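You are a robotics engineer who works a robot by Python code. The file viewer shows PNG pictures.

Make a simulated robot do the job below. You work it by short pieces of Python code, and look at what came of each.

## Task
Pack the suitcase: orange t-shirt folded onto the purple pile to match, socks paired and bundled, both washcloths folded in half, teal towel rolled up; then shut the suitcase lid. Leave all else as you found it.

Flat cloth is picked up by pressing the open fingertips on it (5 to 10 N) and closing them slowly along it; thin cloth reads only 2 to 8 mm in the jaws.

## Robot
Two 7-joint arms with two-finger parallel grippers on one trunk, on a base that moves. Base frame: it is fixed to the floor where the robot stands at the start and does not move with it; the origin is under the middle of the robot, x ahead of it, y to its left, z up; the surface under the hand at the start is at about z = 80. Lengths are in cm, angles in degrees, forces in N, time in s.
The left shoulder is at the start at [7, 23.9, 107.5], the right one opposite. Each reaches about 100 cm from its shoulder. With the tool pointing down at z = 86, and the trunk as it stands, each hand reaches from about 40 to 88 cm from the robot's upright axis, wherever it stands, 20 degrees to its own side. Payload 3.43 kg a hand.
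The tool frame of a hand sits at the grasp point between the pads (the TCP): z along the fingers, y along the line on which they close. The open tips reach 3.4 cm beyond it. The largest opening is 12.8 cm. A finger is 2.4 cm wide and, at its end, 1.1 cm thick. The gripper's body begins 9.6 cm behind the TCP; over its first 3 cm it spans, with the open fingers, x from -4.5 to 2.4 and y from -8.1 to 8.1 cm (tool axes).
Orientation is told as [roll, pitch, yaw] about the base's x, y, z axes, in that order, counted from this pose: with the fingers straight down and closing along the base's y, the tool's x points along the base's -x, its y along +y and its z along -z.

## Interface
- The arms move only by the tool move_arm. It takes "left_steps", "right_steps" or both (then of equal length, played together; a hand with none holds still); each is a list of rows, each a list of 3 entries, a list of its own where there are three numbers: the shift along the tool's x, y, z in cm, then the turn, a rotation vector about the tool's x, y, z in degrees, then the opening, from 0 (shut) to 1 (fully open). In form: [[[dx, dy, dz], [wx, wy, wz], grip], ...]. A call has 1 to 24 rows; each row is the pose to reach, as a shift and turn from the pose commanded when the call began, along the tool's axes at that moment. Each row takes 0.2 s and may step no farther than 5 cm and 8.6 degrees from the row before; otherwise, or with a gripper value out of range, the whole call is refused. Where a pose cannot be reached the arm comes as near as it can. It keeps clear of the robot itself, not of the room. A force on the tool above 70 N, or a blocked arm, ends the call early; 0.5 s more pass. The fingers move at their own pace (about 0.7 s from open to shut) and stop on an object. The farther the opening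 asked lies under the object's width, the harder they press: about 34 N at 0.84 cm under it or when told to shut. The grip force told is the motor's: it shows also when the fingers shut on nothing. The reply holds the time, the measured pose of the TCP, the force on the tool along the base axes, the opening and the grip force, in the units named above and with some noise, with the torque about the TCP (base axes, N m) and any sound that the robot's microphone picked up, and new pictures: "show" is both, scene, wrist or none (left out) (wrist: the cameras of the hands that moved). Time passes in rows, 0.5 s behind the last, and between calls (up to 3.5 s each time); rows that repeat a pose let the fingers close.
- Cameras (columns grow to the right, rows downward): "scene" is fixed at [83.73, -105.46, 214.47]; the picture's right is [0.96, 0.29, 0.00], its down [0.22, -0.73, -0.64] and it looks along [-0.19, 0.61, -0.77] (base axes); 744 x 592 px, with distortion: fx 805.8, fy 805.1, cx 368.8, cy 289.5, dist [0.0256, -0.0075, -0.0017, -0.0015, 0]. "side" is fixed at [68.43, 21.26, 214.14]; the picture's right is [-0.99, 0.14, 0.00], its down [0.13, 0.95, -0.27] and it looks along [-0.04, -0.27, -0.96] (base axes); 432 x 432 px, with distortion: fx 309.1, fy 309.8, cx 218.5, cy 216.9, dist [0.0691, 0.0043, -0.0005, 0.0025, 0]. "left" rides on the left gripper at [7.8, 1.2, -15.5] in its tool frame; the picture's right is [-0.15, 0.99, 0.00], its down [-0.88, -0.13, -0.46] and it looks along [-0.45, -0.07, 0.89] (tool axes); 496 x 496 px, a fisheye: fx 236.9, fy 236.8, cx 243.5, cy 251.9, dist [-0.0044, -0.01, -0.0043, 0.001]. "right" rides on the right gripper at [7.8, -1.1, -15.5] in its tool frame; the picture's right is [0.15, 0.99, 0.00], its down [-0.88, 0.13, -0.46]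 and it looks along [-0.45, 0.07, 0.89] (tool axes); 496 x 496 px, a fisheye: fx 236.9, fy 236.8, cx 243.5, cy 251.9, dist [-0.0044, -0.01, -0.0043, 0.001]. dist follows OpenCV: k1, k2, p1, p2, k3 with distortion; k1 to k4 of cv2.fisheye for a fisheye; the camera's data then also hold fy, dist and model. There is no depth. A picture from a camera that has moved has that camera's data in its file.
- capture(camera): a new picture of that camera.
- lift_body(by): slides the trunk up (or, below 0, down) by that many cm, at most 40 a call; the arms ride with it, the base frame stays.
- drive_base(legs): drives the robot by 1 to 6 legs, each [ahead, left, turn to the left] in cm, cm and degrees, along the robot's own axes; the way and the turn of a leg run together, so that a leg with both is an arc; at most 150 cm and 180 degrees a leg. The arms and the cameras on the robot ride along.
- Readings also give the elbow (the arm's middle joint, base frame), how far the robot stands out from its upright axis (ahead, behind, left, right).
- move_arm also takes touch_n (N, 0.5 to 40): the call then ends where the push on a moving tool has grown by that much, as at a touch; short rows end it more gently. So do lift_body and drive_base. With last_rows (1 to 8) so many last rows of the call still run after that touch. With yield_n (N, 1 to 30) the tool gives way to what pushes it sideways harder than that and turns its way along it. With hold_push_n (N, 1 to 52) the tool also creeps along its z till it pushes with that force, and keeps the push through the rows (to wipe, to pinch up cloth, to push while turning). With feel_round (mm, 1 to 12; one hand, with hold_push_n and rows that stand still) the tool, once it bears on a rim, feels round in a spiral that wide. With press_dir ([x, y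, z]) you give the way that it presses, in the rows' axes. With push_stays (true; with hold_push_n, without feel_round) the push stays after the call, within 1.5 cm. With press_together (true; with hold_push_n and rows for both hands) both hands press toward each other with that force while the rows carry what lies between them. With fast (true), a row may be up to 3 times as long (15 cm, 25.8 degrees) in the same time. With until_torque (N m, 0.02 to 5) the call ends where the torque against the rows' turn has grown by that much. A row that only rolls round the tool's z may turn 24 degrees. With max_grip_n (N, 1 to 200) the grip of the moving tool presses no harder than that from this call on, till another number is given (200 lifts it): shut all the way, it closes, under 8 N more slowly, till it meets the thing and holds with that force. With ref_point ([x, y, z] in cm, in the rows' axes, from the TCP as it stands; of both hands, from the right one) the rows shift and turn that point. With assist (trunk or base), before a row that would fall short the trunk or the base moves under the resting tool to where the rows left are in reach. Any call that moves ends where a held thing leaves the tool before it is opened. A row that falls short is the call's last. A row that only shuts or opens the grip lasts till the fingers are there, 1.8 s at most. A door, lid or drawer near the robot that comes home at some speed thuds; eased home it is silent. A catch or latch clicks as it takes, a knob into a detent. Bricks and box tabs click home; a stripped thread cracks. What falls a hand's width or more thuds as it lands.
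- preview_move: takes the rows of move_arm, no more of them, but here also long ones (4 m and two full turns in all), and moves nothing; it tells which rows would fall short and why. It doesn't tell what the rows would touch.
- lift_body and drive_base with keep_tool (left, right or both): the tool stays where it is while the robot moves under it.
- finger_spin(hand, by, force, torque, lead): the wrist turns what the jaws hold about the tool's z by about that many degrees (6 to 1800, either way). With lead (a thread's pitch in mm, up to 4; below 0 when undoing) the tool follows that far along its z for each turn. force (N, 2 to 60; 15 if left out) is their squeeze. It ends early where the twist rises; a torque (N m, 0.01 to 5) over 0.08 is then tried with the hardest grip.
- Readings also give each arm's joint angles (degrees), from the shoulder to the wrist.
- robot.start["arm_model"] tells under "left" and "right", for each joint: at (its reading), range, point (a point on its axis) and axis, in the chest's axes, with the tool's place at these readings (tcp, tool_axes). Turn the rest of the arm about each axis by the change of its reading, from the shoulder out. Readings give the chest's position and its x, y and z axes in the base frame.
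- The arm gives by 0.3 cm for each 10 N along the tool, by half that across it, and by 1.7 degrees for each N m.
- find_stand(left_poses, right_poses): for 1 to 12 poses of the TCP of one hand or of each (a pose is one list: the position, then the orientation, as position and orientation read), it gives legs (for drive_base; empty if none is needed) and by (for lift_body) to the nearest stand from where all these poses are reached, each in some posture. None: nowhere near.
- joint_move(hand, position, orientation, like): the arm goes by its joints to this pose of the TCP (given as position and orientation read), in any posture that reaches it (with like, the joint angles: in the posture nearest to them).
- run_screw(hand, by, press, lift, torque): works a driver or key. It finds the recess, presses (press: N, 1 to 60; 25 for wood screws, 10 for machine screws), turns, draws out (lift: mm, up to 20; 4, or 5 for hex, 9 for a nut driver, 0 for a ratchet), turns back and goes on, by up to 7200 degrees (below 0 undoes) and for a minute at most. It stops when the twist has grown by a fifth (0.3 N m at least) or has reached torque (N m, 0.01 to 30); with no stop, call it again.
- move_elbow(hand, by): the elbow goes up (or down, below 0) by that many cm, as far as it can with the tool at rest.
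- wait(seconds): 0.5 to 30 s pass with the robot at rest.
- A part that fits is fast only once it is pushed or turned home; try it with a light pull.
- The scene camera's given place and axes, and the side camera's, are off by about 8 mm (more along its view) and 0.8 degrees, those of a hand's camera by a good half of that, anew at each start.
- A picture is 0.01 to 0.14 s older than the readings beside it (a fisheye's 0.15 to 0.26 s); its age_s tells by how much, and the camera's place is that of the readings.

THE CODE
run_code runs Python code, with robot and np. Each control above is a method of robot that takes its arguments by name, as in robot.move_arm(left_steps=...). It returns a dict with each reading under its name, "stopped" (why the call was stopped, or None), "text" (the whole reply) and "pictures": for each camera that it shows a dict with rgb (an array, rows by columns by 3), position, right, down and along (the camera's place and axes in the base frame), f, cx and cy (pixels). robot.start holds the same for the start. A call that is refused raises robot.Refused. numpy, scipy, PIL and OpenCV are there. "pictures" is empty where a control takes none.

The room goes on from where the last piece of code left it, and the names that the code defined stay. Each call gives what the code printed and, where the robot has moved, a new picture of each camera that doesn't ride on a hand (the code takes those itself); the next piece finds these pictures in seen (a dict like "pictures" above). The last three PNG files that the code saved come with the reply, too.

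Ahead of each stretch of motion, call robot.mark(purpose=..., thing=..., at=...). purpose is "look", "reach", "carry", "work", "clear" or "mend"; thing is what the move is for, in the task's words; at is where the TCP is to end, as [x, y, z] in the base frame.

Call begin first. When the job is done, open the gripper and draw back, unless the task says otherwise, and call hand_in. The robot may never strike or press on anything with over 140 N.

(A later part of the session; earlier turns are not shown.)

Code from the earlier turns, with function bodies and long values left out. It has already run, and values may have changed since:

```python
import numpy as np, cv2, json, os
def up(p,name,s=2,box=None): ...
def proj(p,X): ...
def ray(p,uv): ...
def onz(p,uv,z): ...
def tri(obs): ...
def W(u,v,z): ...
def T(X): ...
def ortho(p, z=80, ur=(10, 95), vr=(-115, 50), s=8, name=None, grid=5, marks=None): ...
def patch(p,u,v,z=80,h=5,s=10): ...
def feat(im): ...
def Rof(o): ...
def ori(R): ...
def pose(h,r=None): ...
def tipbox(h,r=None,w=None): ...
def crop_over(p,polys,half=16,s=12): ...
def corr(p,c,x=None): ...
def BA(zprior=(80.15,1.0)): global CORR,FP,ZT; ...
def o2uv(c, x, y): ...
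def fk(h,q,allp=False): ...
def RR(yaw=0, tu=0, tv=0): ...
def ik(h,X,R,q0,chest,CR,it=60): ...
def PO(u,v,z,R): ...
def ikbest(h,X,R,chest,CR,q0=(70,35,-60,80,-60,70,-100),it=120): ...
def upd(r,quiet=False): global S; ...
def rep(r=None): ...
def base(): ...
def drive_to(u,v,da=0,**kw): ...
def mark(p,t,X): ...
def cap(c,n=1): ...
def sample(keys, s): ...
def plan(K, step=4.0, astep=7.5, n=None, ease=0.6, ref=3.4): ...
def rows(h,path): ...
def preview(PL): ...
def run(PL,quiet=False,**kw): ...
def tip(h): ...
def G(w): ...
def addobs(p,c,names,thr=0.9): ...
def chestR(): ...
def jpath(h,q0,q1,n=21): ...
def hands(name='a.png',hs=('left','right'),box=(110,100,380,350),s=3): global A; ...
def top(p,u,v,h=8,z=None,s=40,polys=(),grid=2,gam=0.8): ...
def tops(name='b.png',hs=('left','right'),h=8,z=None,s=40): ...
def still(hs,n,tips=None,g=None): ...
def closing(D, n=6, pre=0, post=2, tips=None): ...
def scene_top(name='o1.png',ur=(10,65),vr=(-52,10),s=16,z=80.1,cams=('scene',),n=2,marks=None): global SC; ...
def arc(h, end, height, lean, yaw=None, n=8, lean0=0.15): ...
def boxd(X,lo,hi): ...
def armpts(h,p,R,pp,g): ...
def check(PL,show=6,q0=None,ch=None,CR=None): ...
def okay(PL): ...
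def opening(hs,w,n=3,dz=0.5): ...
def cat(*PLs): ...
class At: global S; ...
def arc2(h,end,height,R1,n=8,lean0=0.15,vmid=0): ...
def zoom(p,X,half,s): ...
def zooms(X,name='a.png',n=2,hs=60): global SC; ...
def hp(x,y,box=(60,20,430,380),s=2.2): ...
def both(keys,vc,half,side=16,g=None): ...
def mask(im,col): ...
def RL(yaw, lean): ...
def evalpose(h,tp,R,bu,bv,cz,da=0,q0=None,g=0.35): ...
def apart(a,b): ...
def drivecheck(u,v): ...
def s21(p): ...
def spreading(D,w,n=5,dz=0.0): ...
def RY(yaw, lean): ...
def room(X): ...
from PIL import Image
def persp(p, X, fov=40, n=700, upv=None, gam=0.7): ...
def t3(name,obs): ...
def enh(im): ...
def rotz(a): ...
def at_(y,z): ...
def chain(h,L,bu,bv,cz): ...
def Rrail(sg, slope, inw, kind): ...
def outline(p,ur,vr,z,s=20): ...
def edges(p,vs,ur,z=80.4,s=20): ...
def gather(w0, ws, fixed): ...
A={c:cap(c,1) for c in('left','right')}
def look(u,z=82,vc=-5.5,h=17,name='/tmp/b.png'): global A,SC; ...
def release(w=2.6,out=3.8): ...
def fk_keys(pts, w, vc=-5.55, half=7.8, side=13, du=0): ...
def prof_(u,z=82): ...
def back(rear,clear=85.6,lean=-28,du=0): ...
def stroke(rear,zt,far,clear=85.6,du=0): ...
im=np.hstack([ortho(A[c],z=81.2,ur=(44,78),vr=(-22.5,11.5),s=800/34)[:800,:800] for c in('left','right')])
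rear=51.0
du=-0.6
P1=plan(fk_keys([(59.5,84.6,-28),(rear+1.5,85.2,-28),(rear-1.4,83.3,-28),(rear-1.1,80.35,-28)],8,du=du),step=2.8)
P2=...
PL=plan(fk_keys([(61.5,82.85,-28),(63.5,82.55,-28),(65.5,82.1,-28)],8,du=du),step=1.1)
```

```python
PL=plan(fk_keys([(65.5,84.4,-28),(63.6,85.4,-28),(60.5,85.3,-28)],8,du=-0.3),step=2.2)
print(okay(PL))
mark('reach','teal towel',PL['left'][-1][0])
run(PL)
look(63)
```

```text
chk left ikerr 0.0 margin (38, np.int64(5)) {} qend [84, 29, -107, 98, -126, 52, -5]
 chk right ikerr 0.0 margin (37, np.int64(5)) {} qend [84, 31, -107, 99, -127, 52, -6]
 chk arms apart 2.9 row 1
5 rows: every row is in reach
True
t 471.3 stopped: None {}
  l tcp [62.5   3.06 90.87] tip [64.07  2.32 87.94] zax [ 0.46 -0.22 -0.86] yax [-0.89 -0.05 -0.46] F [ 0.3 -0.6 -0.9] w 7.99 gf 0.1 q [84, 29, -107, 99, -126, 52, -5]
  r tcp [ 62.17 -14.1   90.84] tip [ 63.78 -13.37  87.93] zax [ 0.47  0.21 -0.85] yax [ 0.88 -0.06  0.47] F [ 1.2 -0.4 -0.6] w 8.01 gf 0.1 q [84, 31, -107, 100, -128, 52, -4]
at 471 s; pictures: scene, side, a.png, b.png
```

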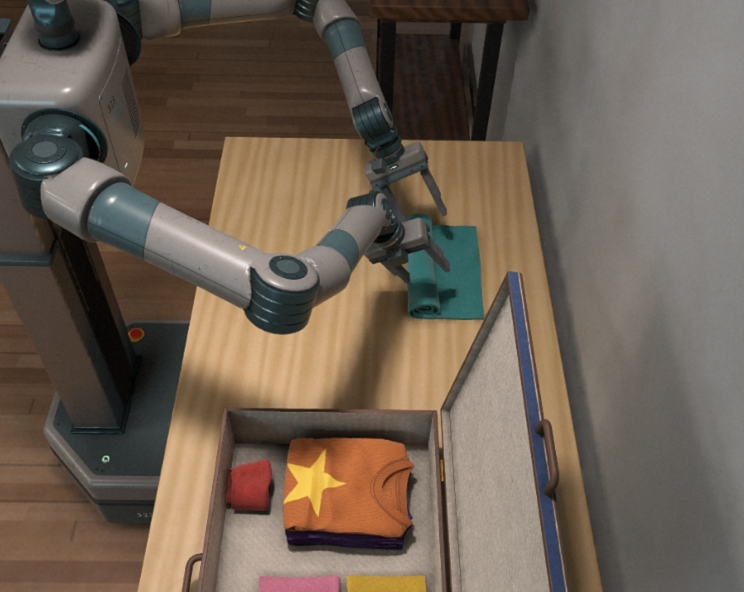

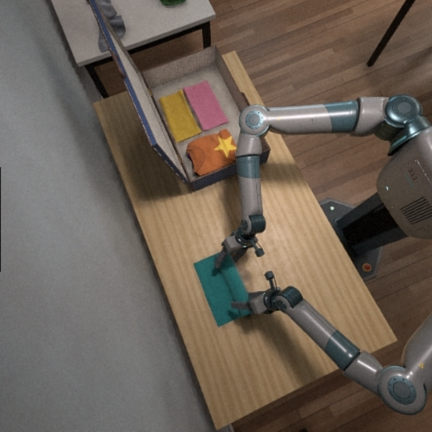

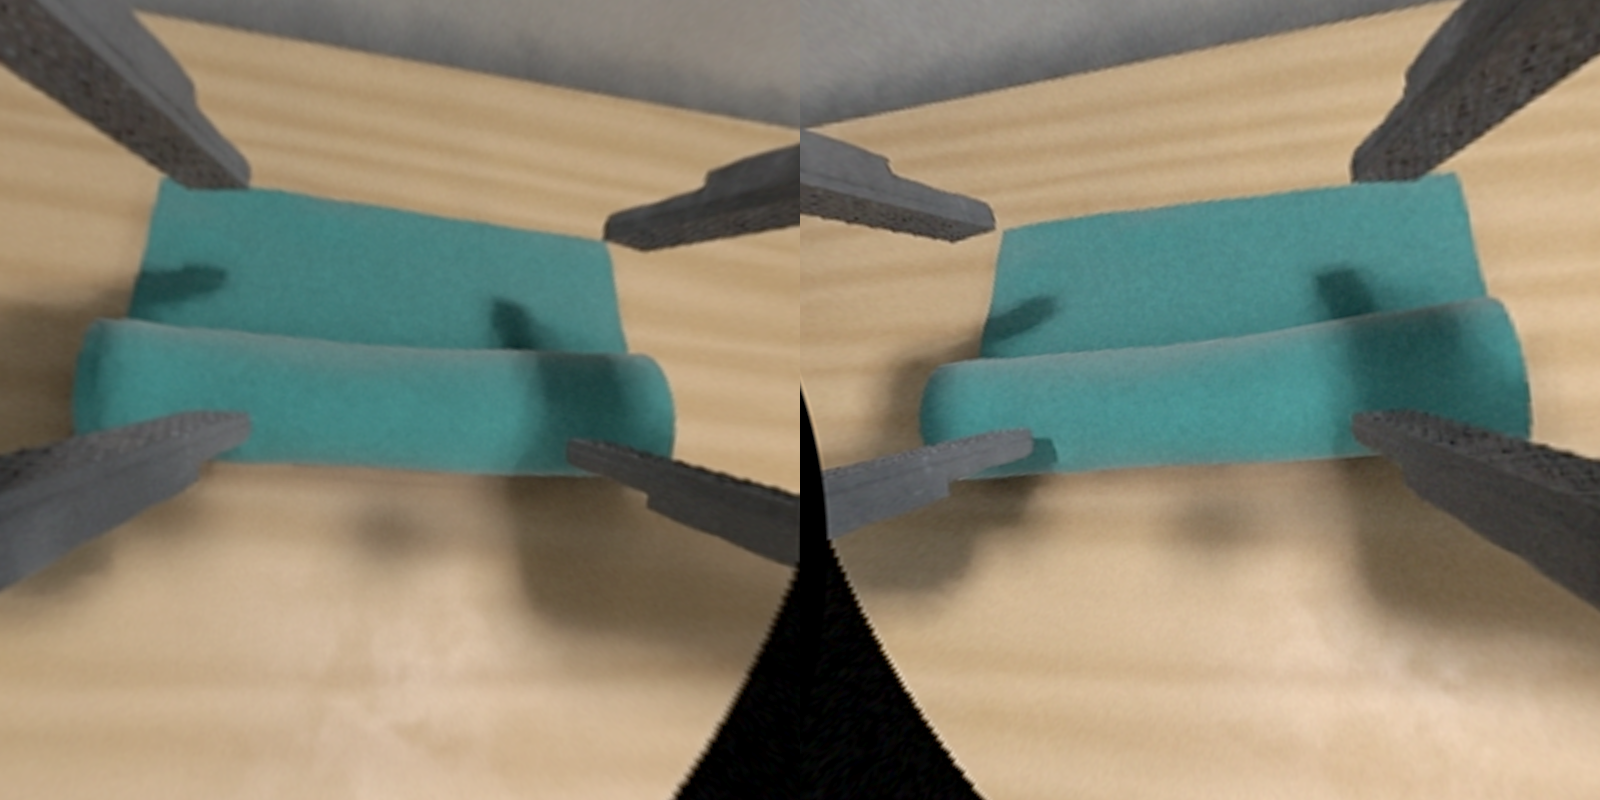

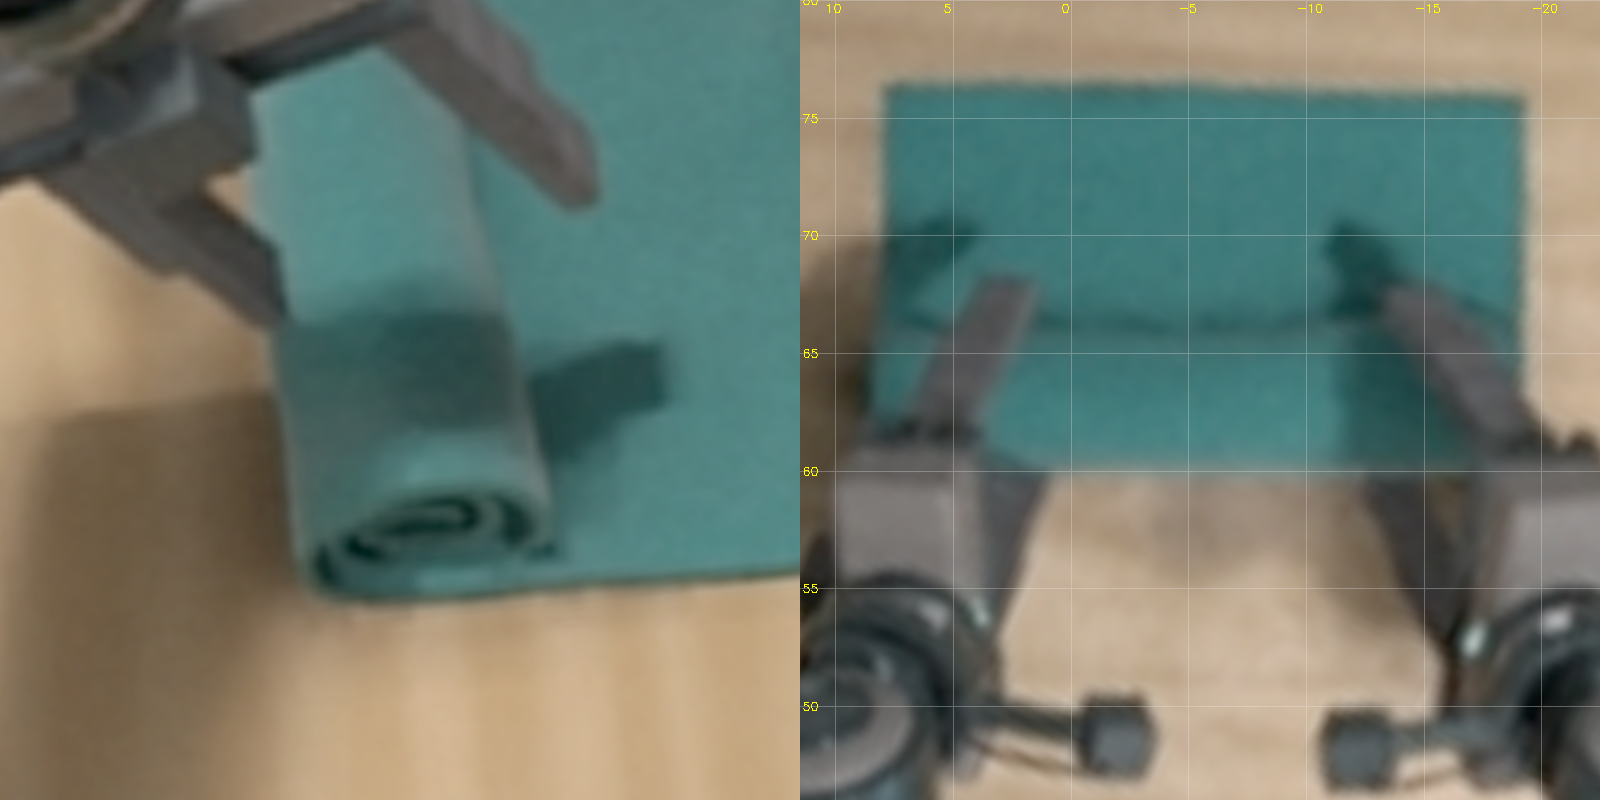

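```python
rear=60.0;du=0
P1=plan(fk_keys([(rear-1.4,83.3,-28),(rear-1.1,80.35,-28)],8,du=du),step=2.4)
with At(P1):
    P2=plan(fk_keys([(rear+1.2,80.45,-28),(rear+2.7,81.7,-28),(rear+4.3,82.85,-28),(rear+6.3,83.45,-28),(rear+9.3,83.55,-28)],8,du=du),step=1.1)
PL=cat(P1,P2)
print(len(P1['left']),len(P2['left']),okay(PL))
mark('work','teal towel',PL['left'][-1][0])
run(PL)
look(68)
```

```text
chk left ikerr 0.0 margin (31, np.int64(5)) {} qend [83, 22, -108, 77, -114, 44, -21]
 chk right ikerr 0.0 margin (31, np.int64(5)) {} qend [83, 24, -108, 78, -114, 44, -22]
 chk arms apart 2.9 row 10
15 rows: every row is in reach
3 12 True
t 474.8 stopped: None {}
  l tcp [71.29  2.96 89.18] tip [72.87  2.22 86.27] zax [ 0.47 -0.22 -0.86] yax [-0.88 -0.05 -0.47] F [-0.4 -1.  -0.6] w 7.99 gf 0.2 q [84, 22, -108, 78, -115, 44, -20]
  r tcp [ 71.26 -14.09  89.07] tip [ 72.83 -13.36  86.15] zax [ 0.46  0.22 -0.86] yax [ 0.89 -0.06  0.46] F [0.2 0.4 0.3] w 8.01 gf 0.1 q [84, 24, -108, 78, -114, 44, -22]
at 475 s; pictures: scene, side, a.png, b.png
```

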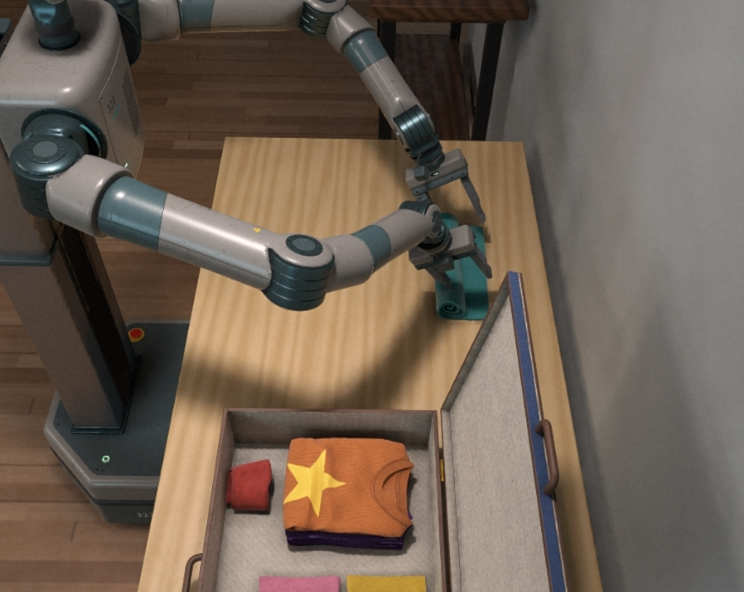

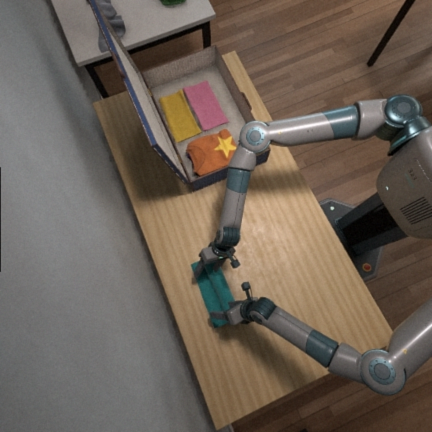

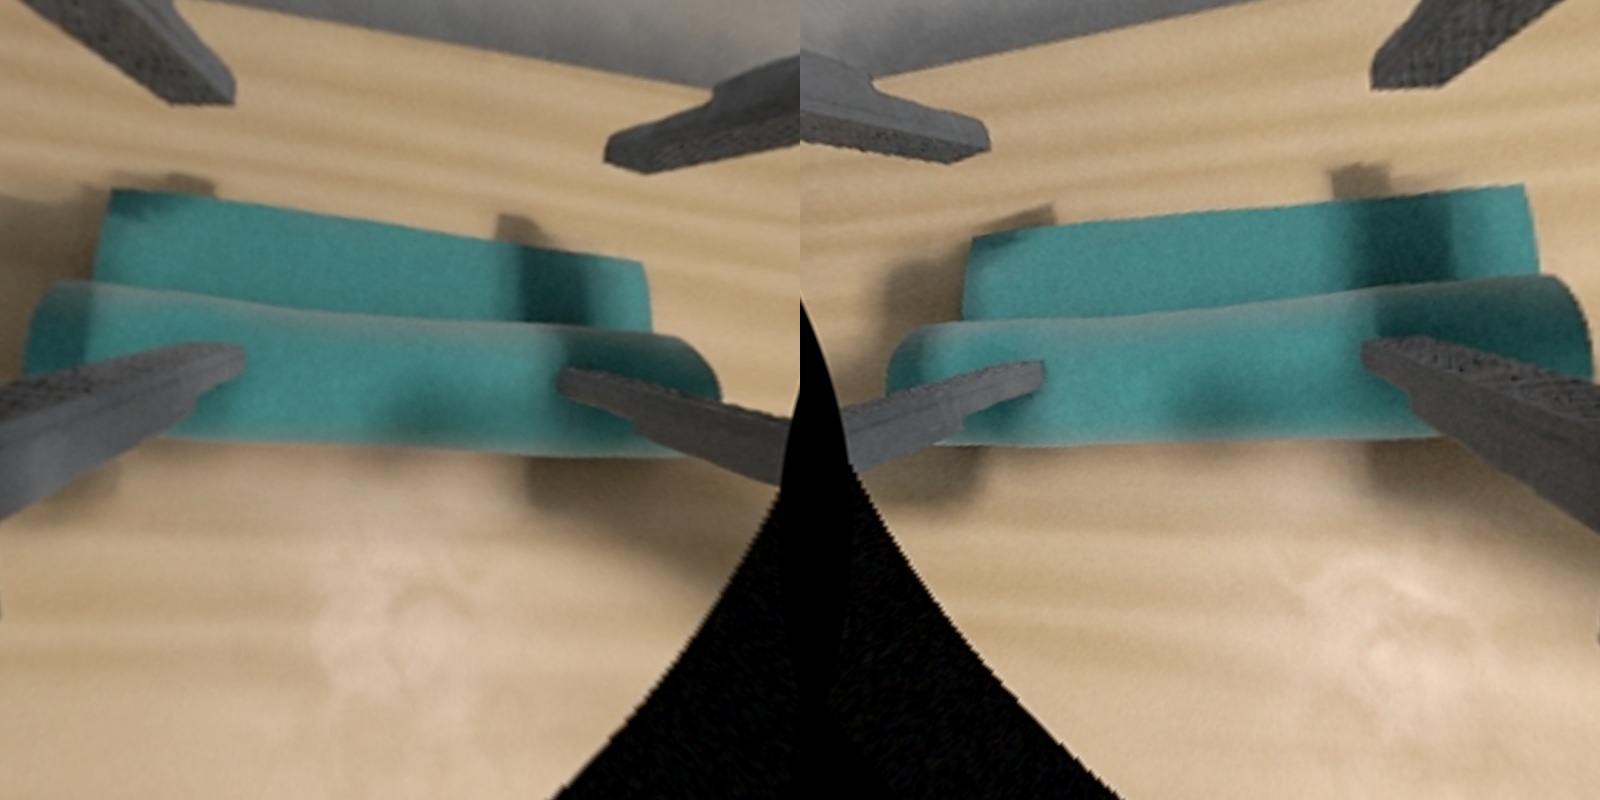

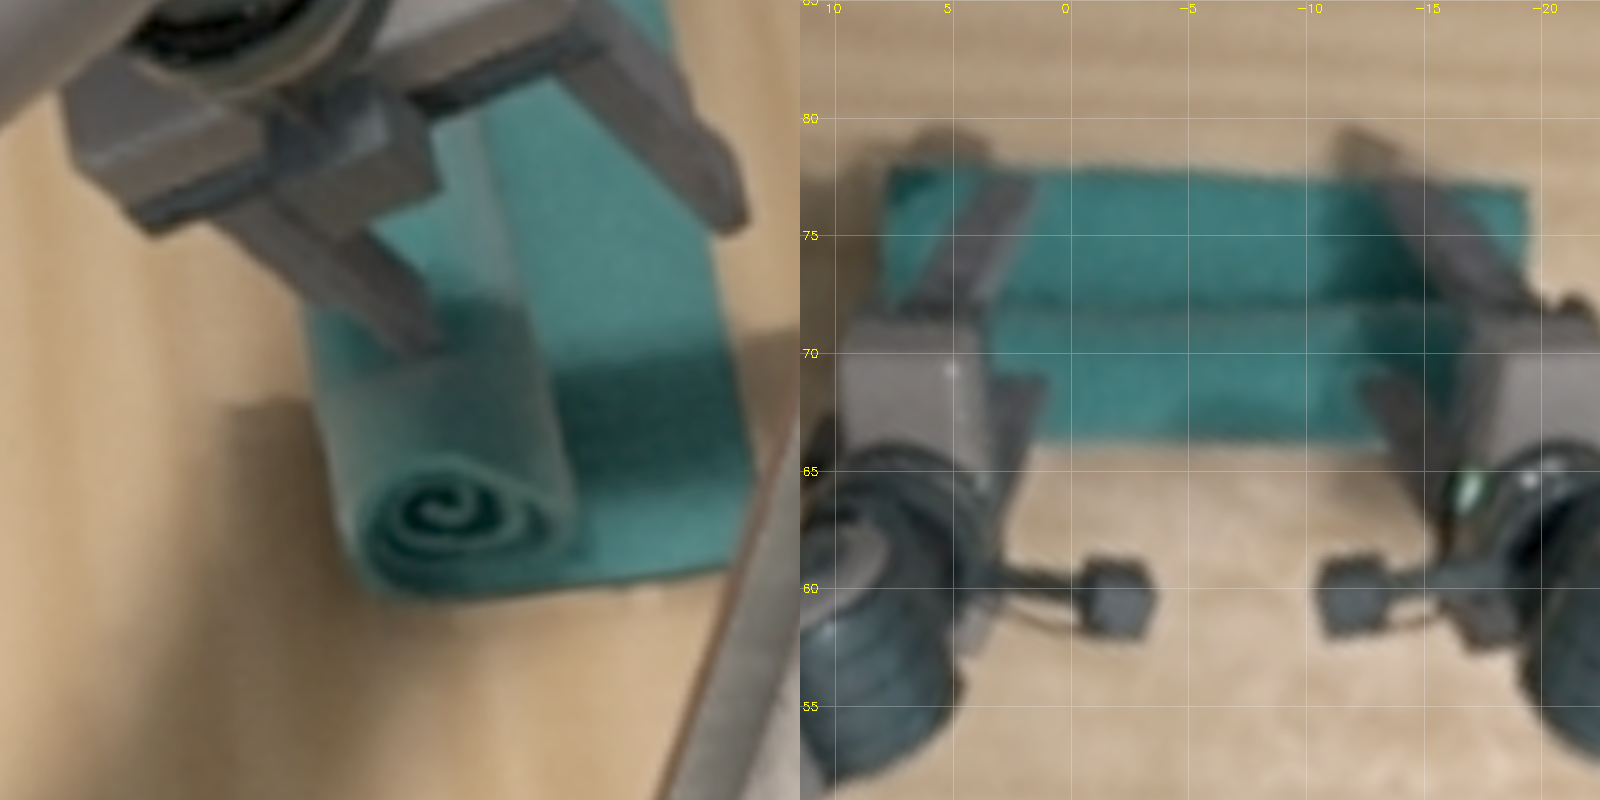

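```python
PL=plan(fk_keys([(71.3,83.5,-28),(73.6,83.15,-28)],8,du=du),step=1.1)
print(okay(PL))
mark('work','teal towel',PL['left'][-1][0])
run(PL)
look(70)
```

```text
chk left ikerr 0.0 margin (39, np.int64(3)) {} qend [82, 18, -106, 64, -106, 42, -32]
 chk right ikerr 0.0 margin (39, np.int64(3)) {} qend [82, 19, -106, 65, -106, 42, -34]
 chk arms apart 2.9 row 5
6 rows: every row is in reach
True
t 476.6 stopped: None {}
  l tcp [75.5   3.04 88.73] tip [77.09  2.3  85.81] zax [ 0.47 -0.22 -0.86] yax [-0.88 -0.05 -0.47] F [-0.9 -2.   1. ] w 7.99 gf 0.1 q [82, 18, -106, 66, -107, 42, -31]
  r tcp [ 75.51 -14.04  88.75] tip [ 77.09 -13.31  85.83] zax [ 0.47  0.21 -0.86] yax [ 0.88 -0.05  0.47] F [-0.1  0.6  0.9] w 8.01 gf 0.1 q [82, 20, -106, 66, -107, 42, -33]
at 477 s; pictures: scene, side, a.png, b.png
```

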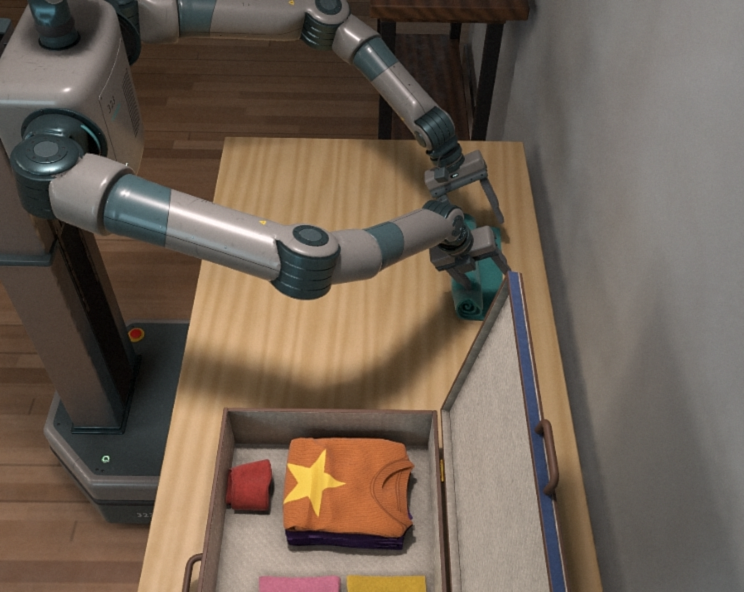

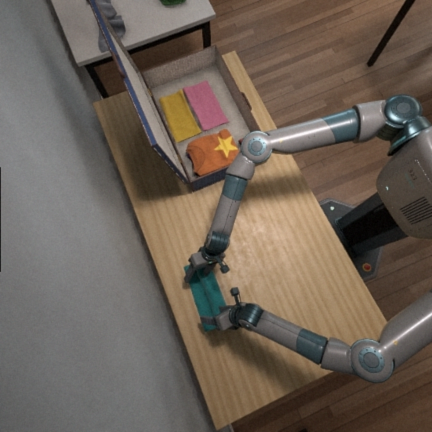

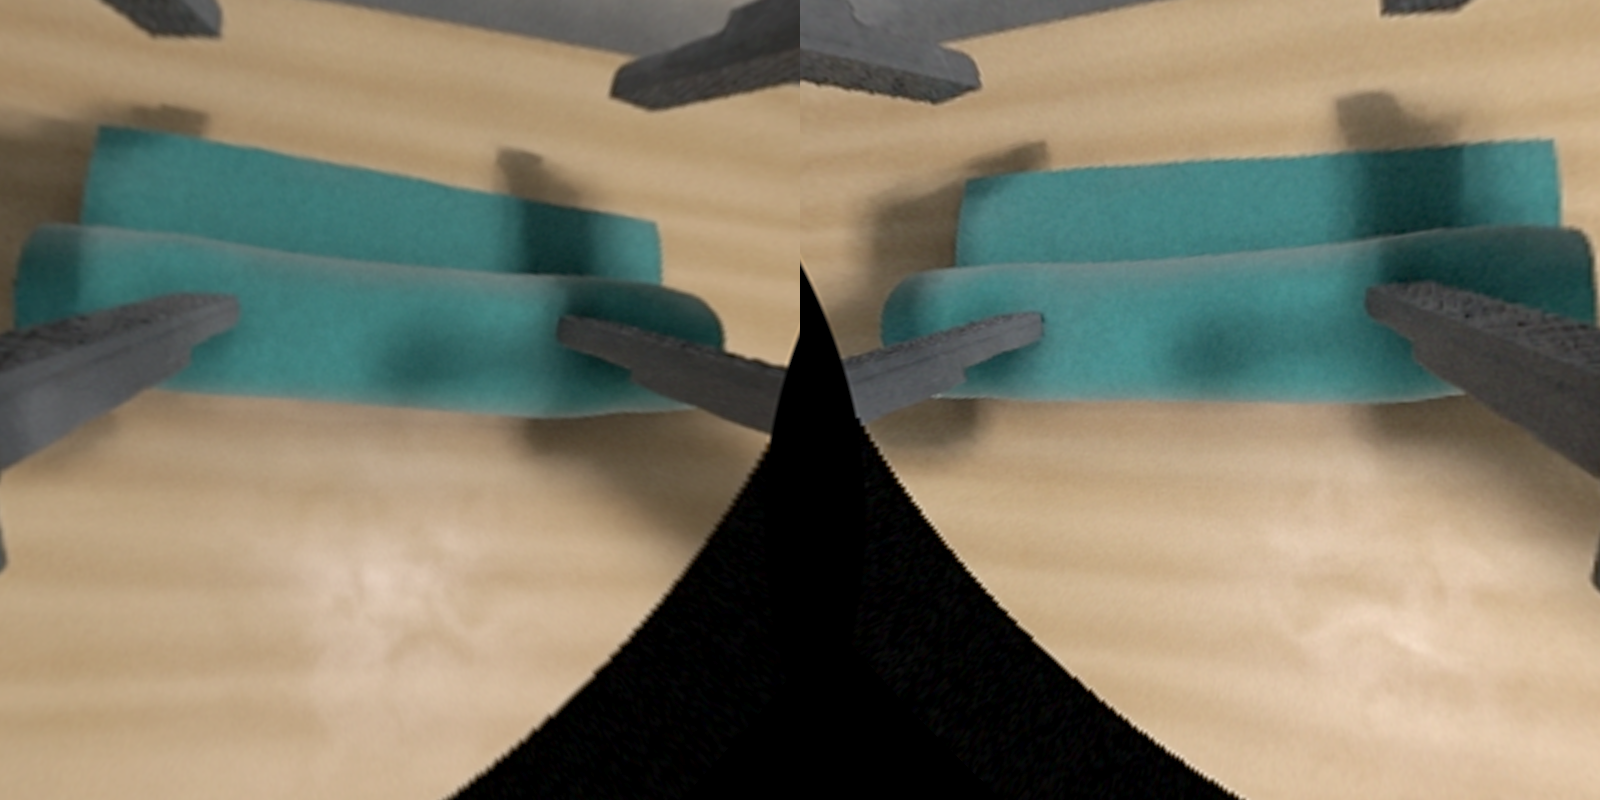

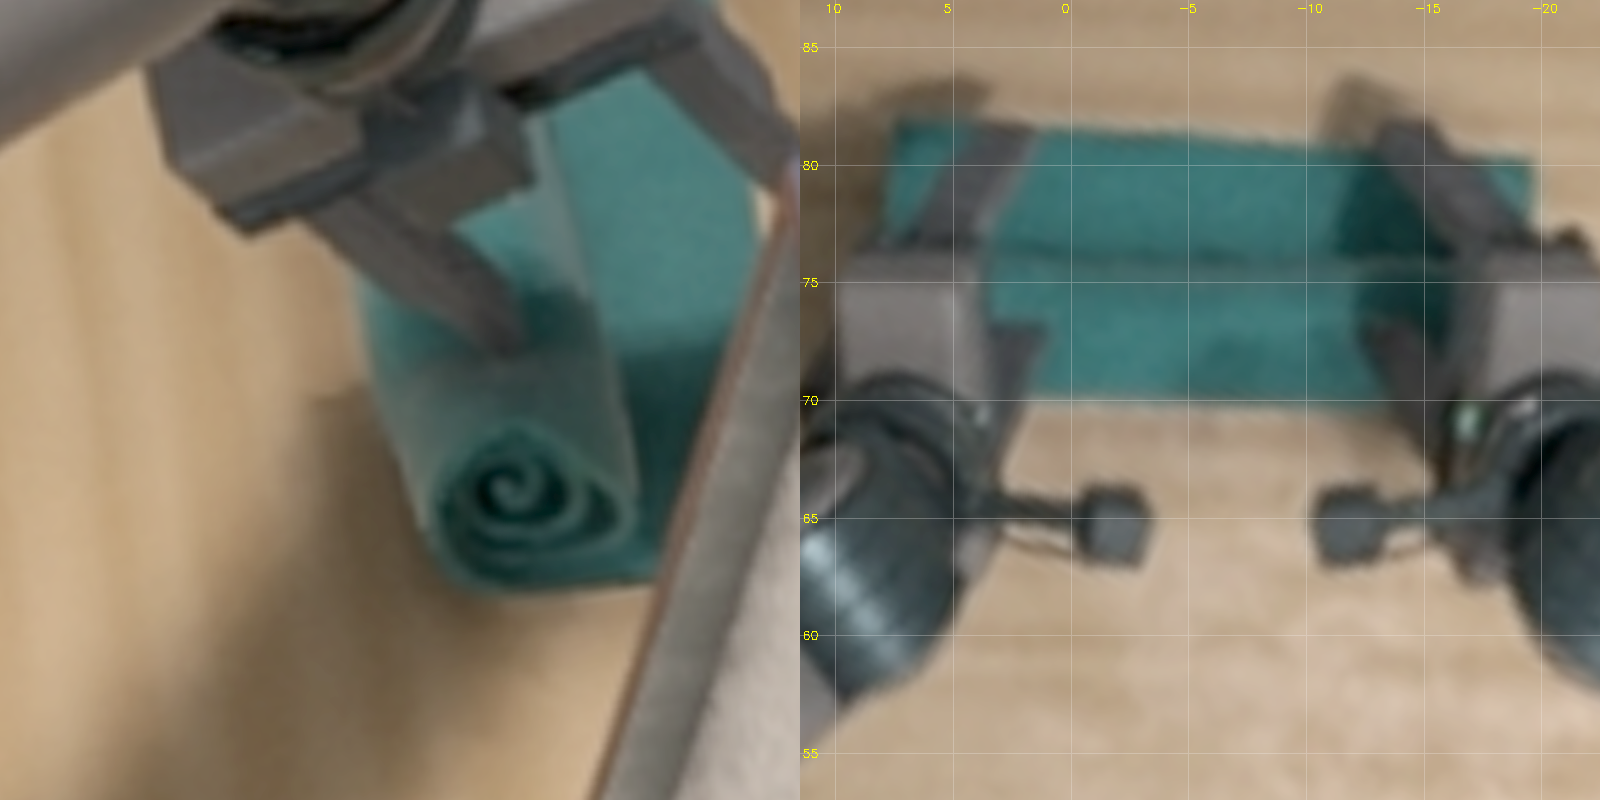

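```python
PL=plan(fk_keys([(74.6,83.8,-28),(75.6,84.5,-28),(75.2,85.9,-28),(73,86.4,-28),(70.3,86.0,-28)],8,du=0),step=1.7)
print(okay(PL))
mark('reach','teal towel',PL['left'][-1][0])
run(PL)
look(73)
```

```text
chk left ikerr 0.0 margin (39, np.int64(2)) {} qend [85, 22, -107, 76, -111, 45, -23]
 chk right ikerr 0.0 margin (40, np.int64(3)) {} qend [85, 24, -107, 77, -111, 45, -25]
 chk arms apart 2.9 row 0
7 rows: every row is in reach
True
t 479.5 stopped: None {}
  l tcp [72.28  2.92 91.53] tip [73.87  2.18 88.62] zax [ 0.47 -0.22 -0.86] yax [-0.88 -0.05 -0.47] F [ 0.4 -0.7 -0.7] w 7.99 gf 0.0 q [86, 22, -108, 77, -112, 45, -22]
  r tcp [ 72.24 -14.03  91.66] tip [ 73.82 -13.29  88.74] zax [ 0.47  0.22 -0.86] yax [ 0.88 -0.05  0.47] F [ 0.7 -0.1 -0.3] w 8.01 gf 0.2 q [86, 24, -108, 78, -111, 45, -24]
at 479 s; pictures: scene, side, a.png, b.png
```

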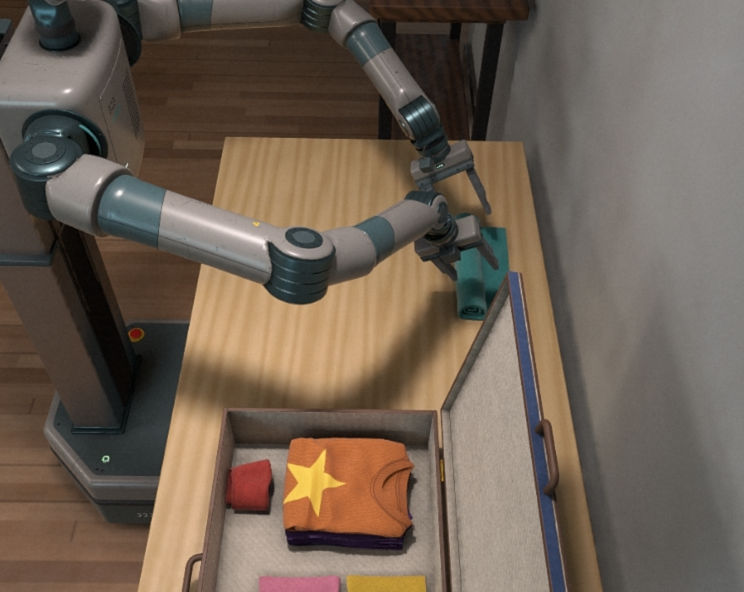

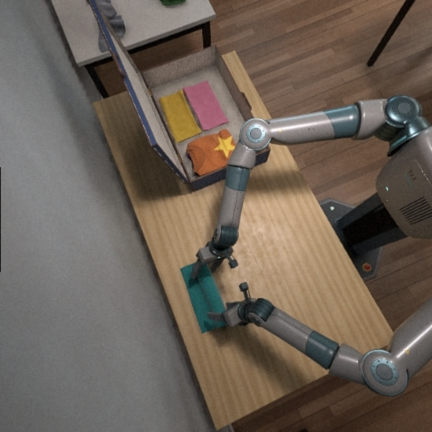

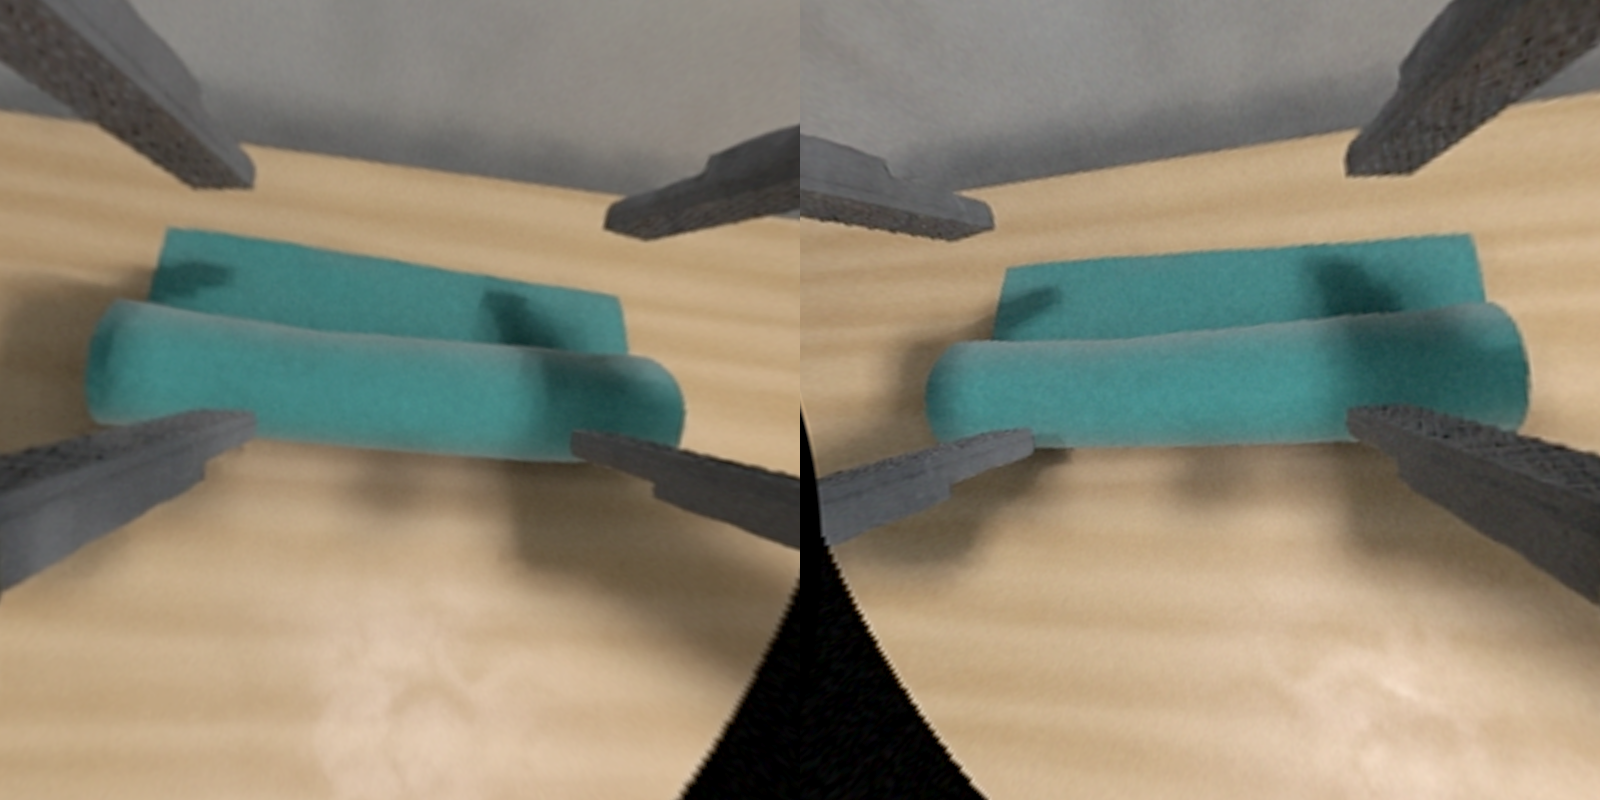

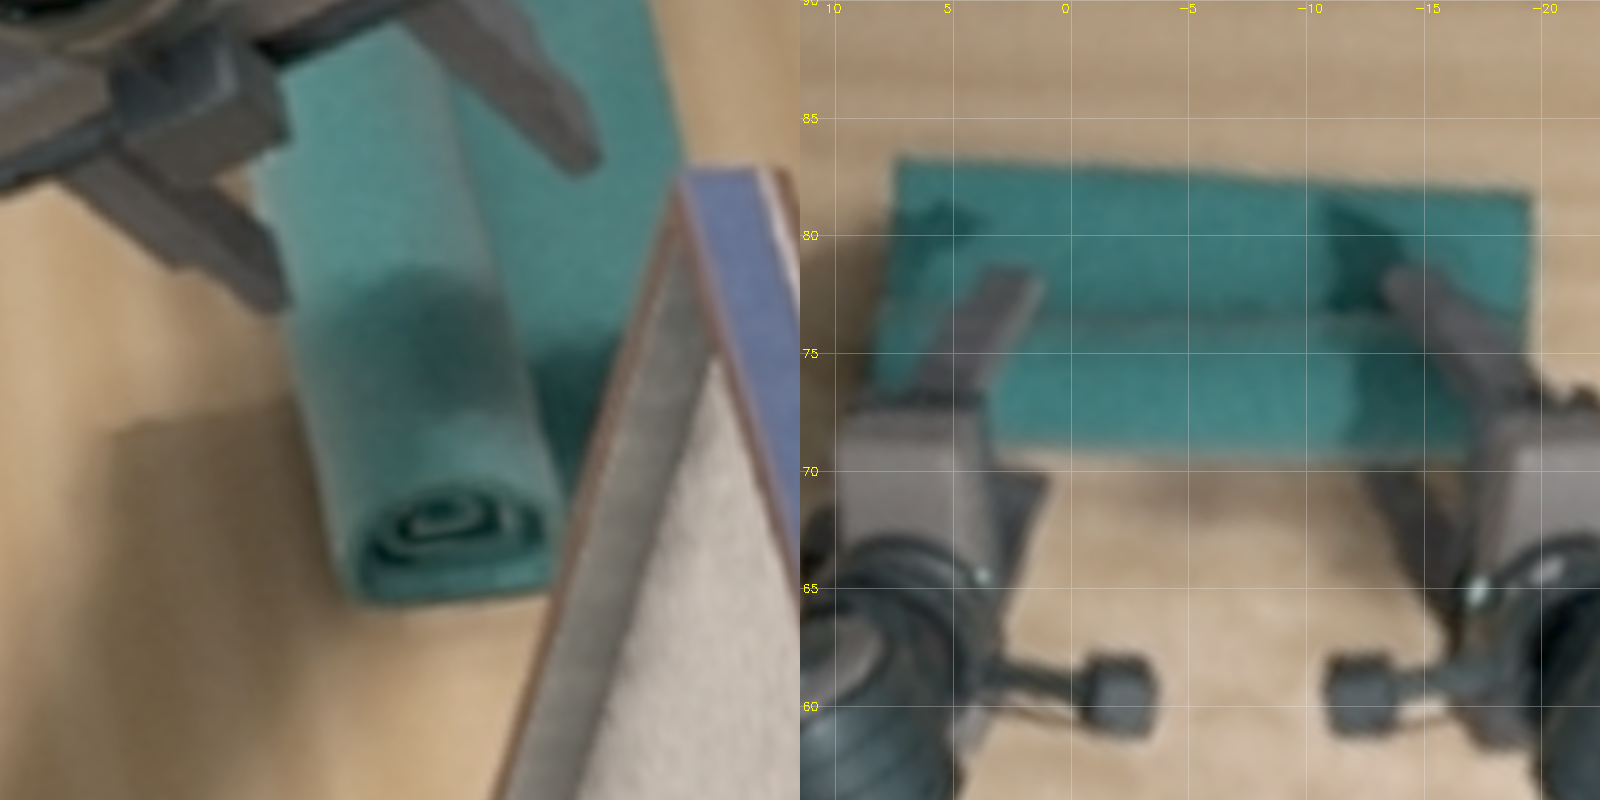

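```python
rear=70.9;du=-0.4
P1=plan(fk_keys([(rear-1.4,83.3,-28),(rear-1.1,80.35,-28)],8,du=du),step=2.4)
with At(P1):
    P2=plan(fk_keys([(rear+1.2,80.45,-28),(rear+2.6,81.8,-28),(rear+4.2,83.05,-28),(rear+6.2,83.75,-28),(rear+9.4,83.9,-28)],8,du=du),step=1.1)
PL=cat(P1,P2)
ok=okay(PL);print(len(P1['left']),len(P2['left']),ok)
if ok:
    mark('work','teal towel',PL['left'][-1][0])
    run(PL)
    look(78)
```

```text
chk left ikerr 0.0 margin (31, np.int64(2)) {'wall': (5.1, 'finger', 15)} qend [79, 8, -101, 38, -92, 44, -57]
 chk right ikerr 0.0 margin (34, np.int64(2)) {'wall': (5.5, 'finger', 15)} qend [80, 11, -101, 42, -92, 43, -56]
 chk arms apart 2.9 row 4
16 rows: every row is in reach
3 13 True
t 484.1 stopped: None {}
  l tcp [82.23  3.08 89.55] tip [83.81  2.36 86.63] zax [ 0.47 -0.21 -0.86] yax [-0.88 -0.06 -0.46] F [-0.1 -1.1 -1.2] w 7.99 gf 0.1 q [80, 9, -100, 41, -94, 44, -54]
  r tcp [ 81.97 -14.14  89.46] tip [ 83.55 -13.4   86.54] zax [ 0.47  0.22 -0.86] yax [ 0.88 -0.06  0.46] F [ 0.6 -0.2  0. ] w 8.01 gf 0.0 q [80, 11, -100, 43, -94, 44, -55]
at 484 s; pictures: scene, side, a.png, b.png
```

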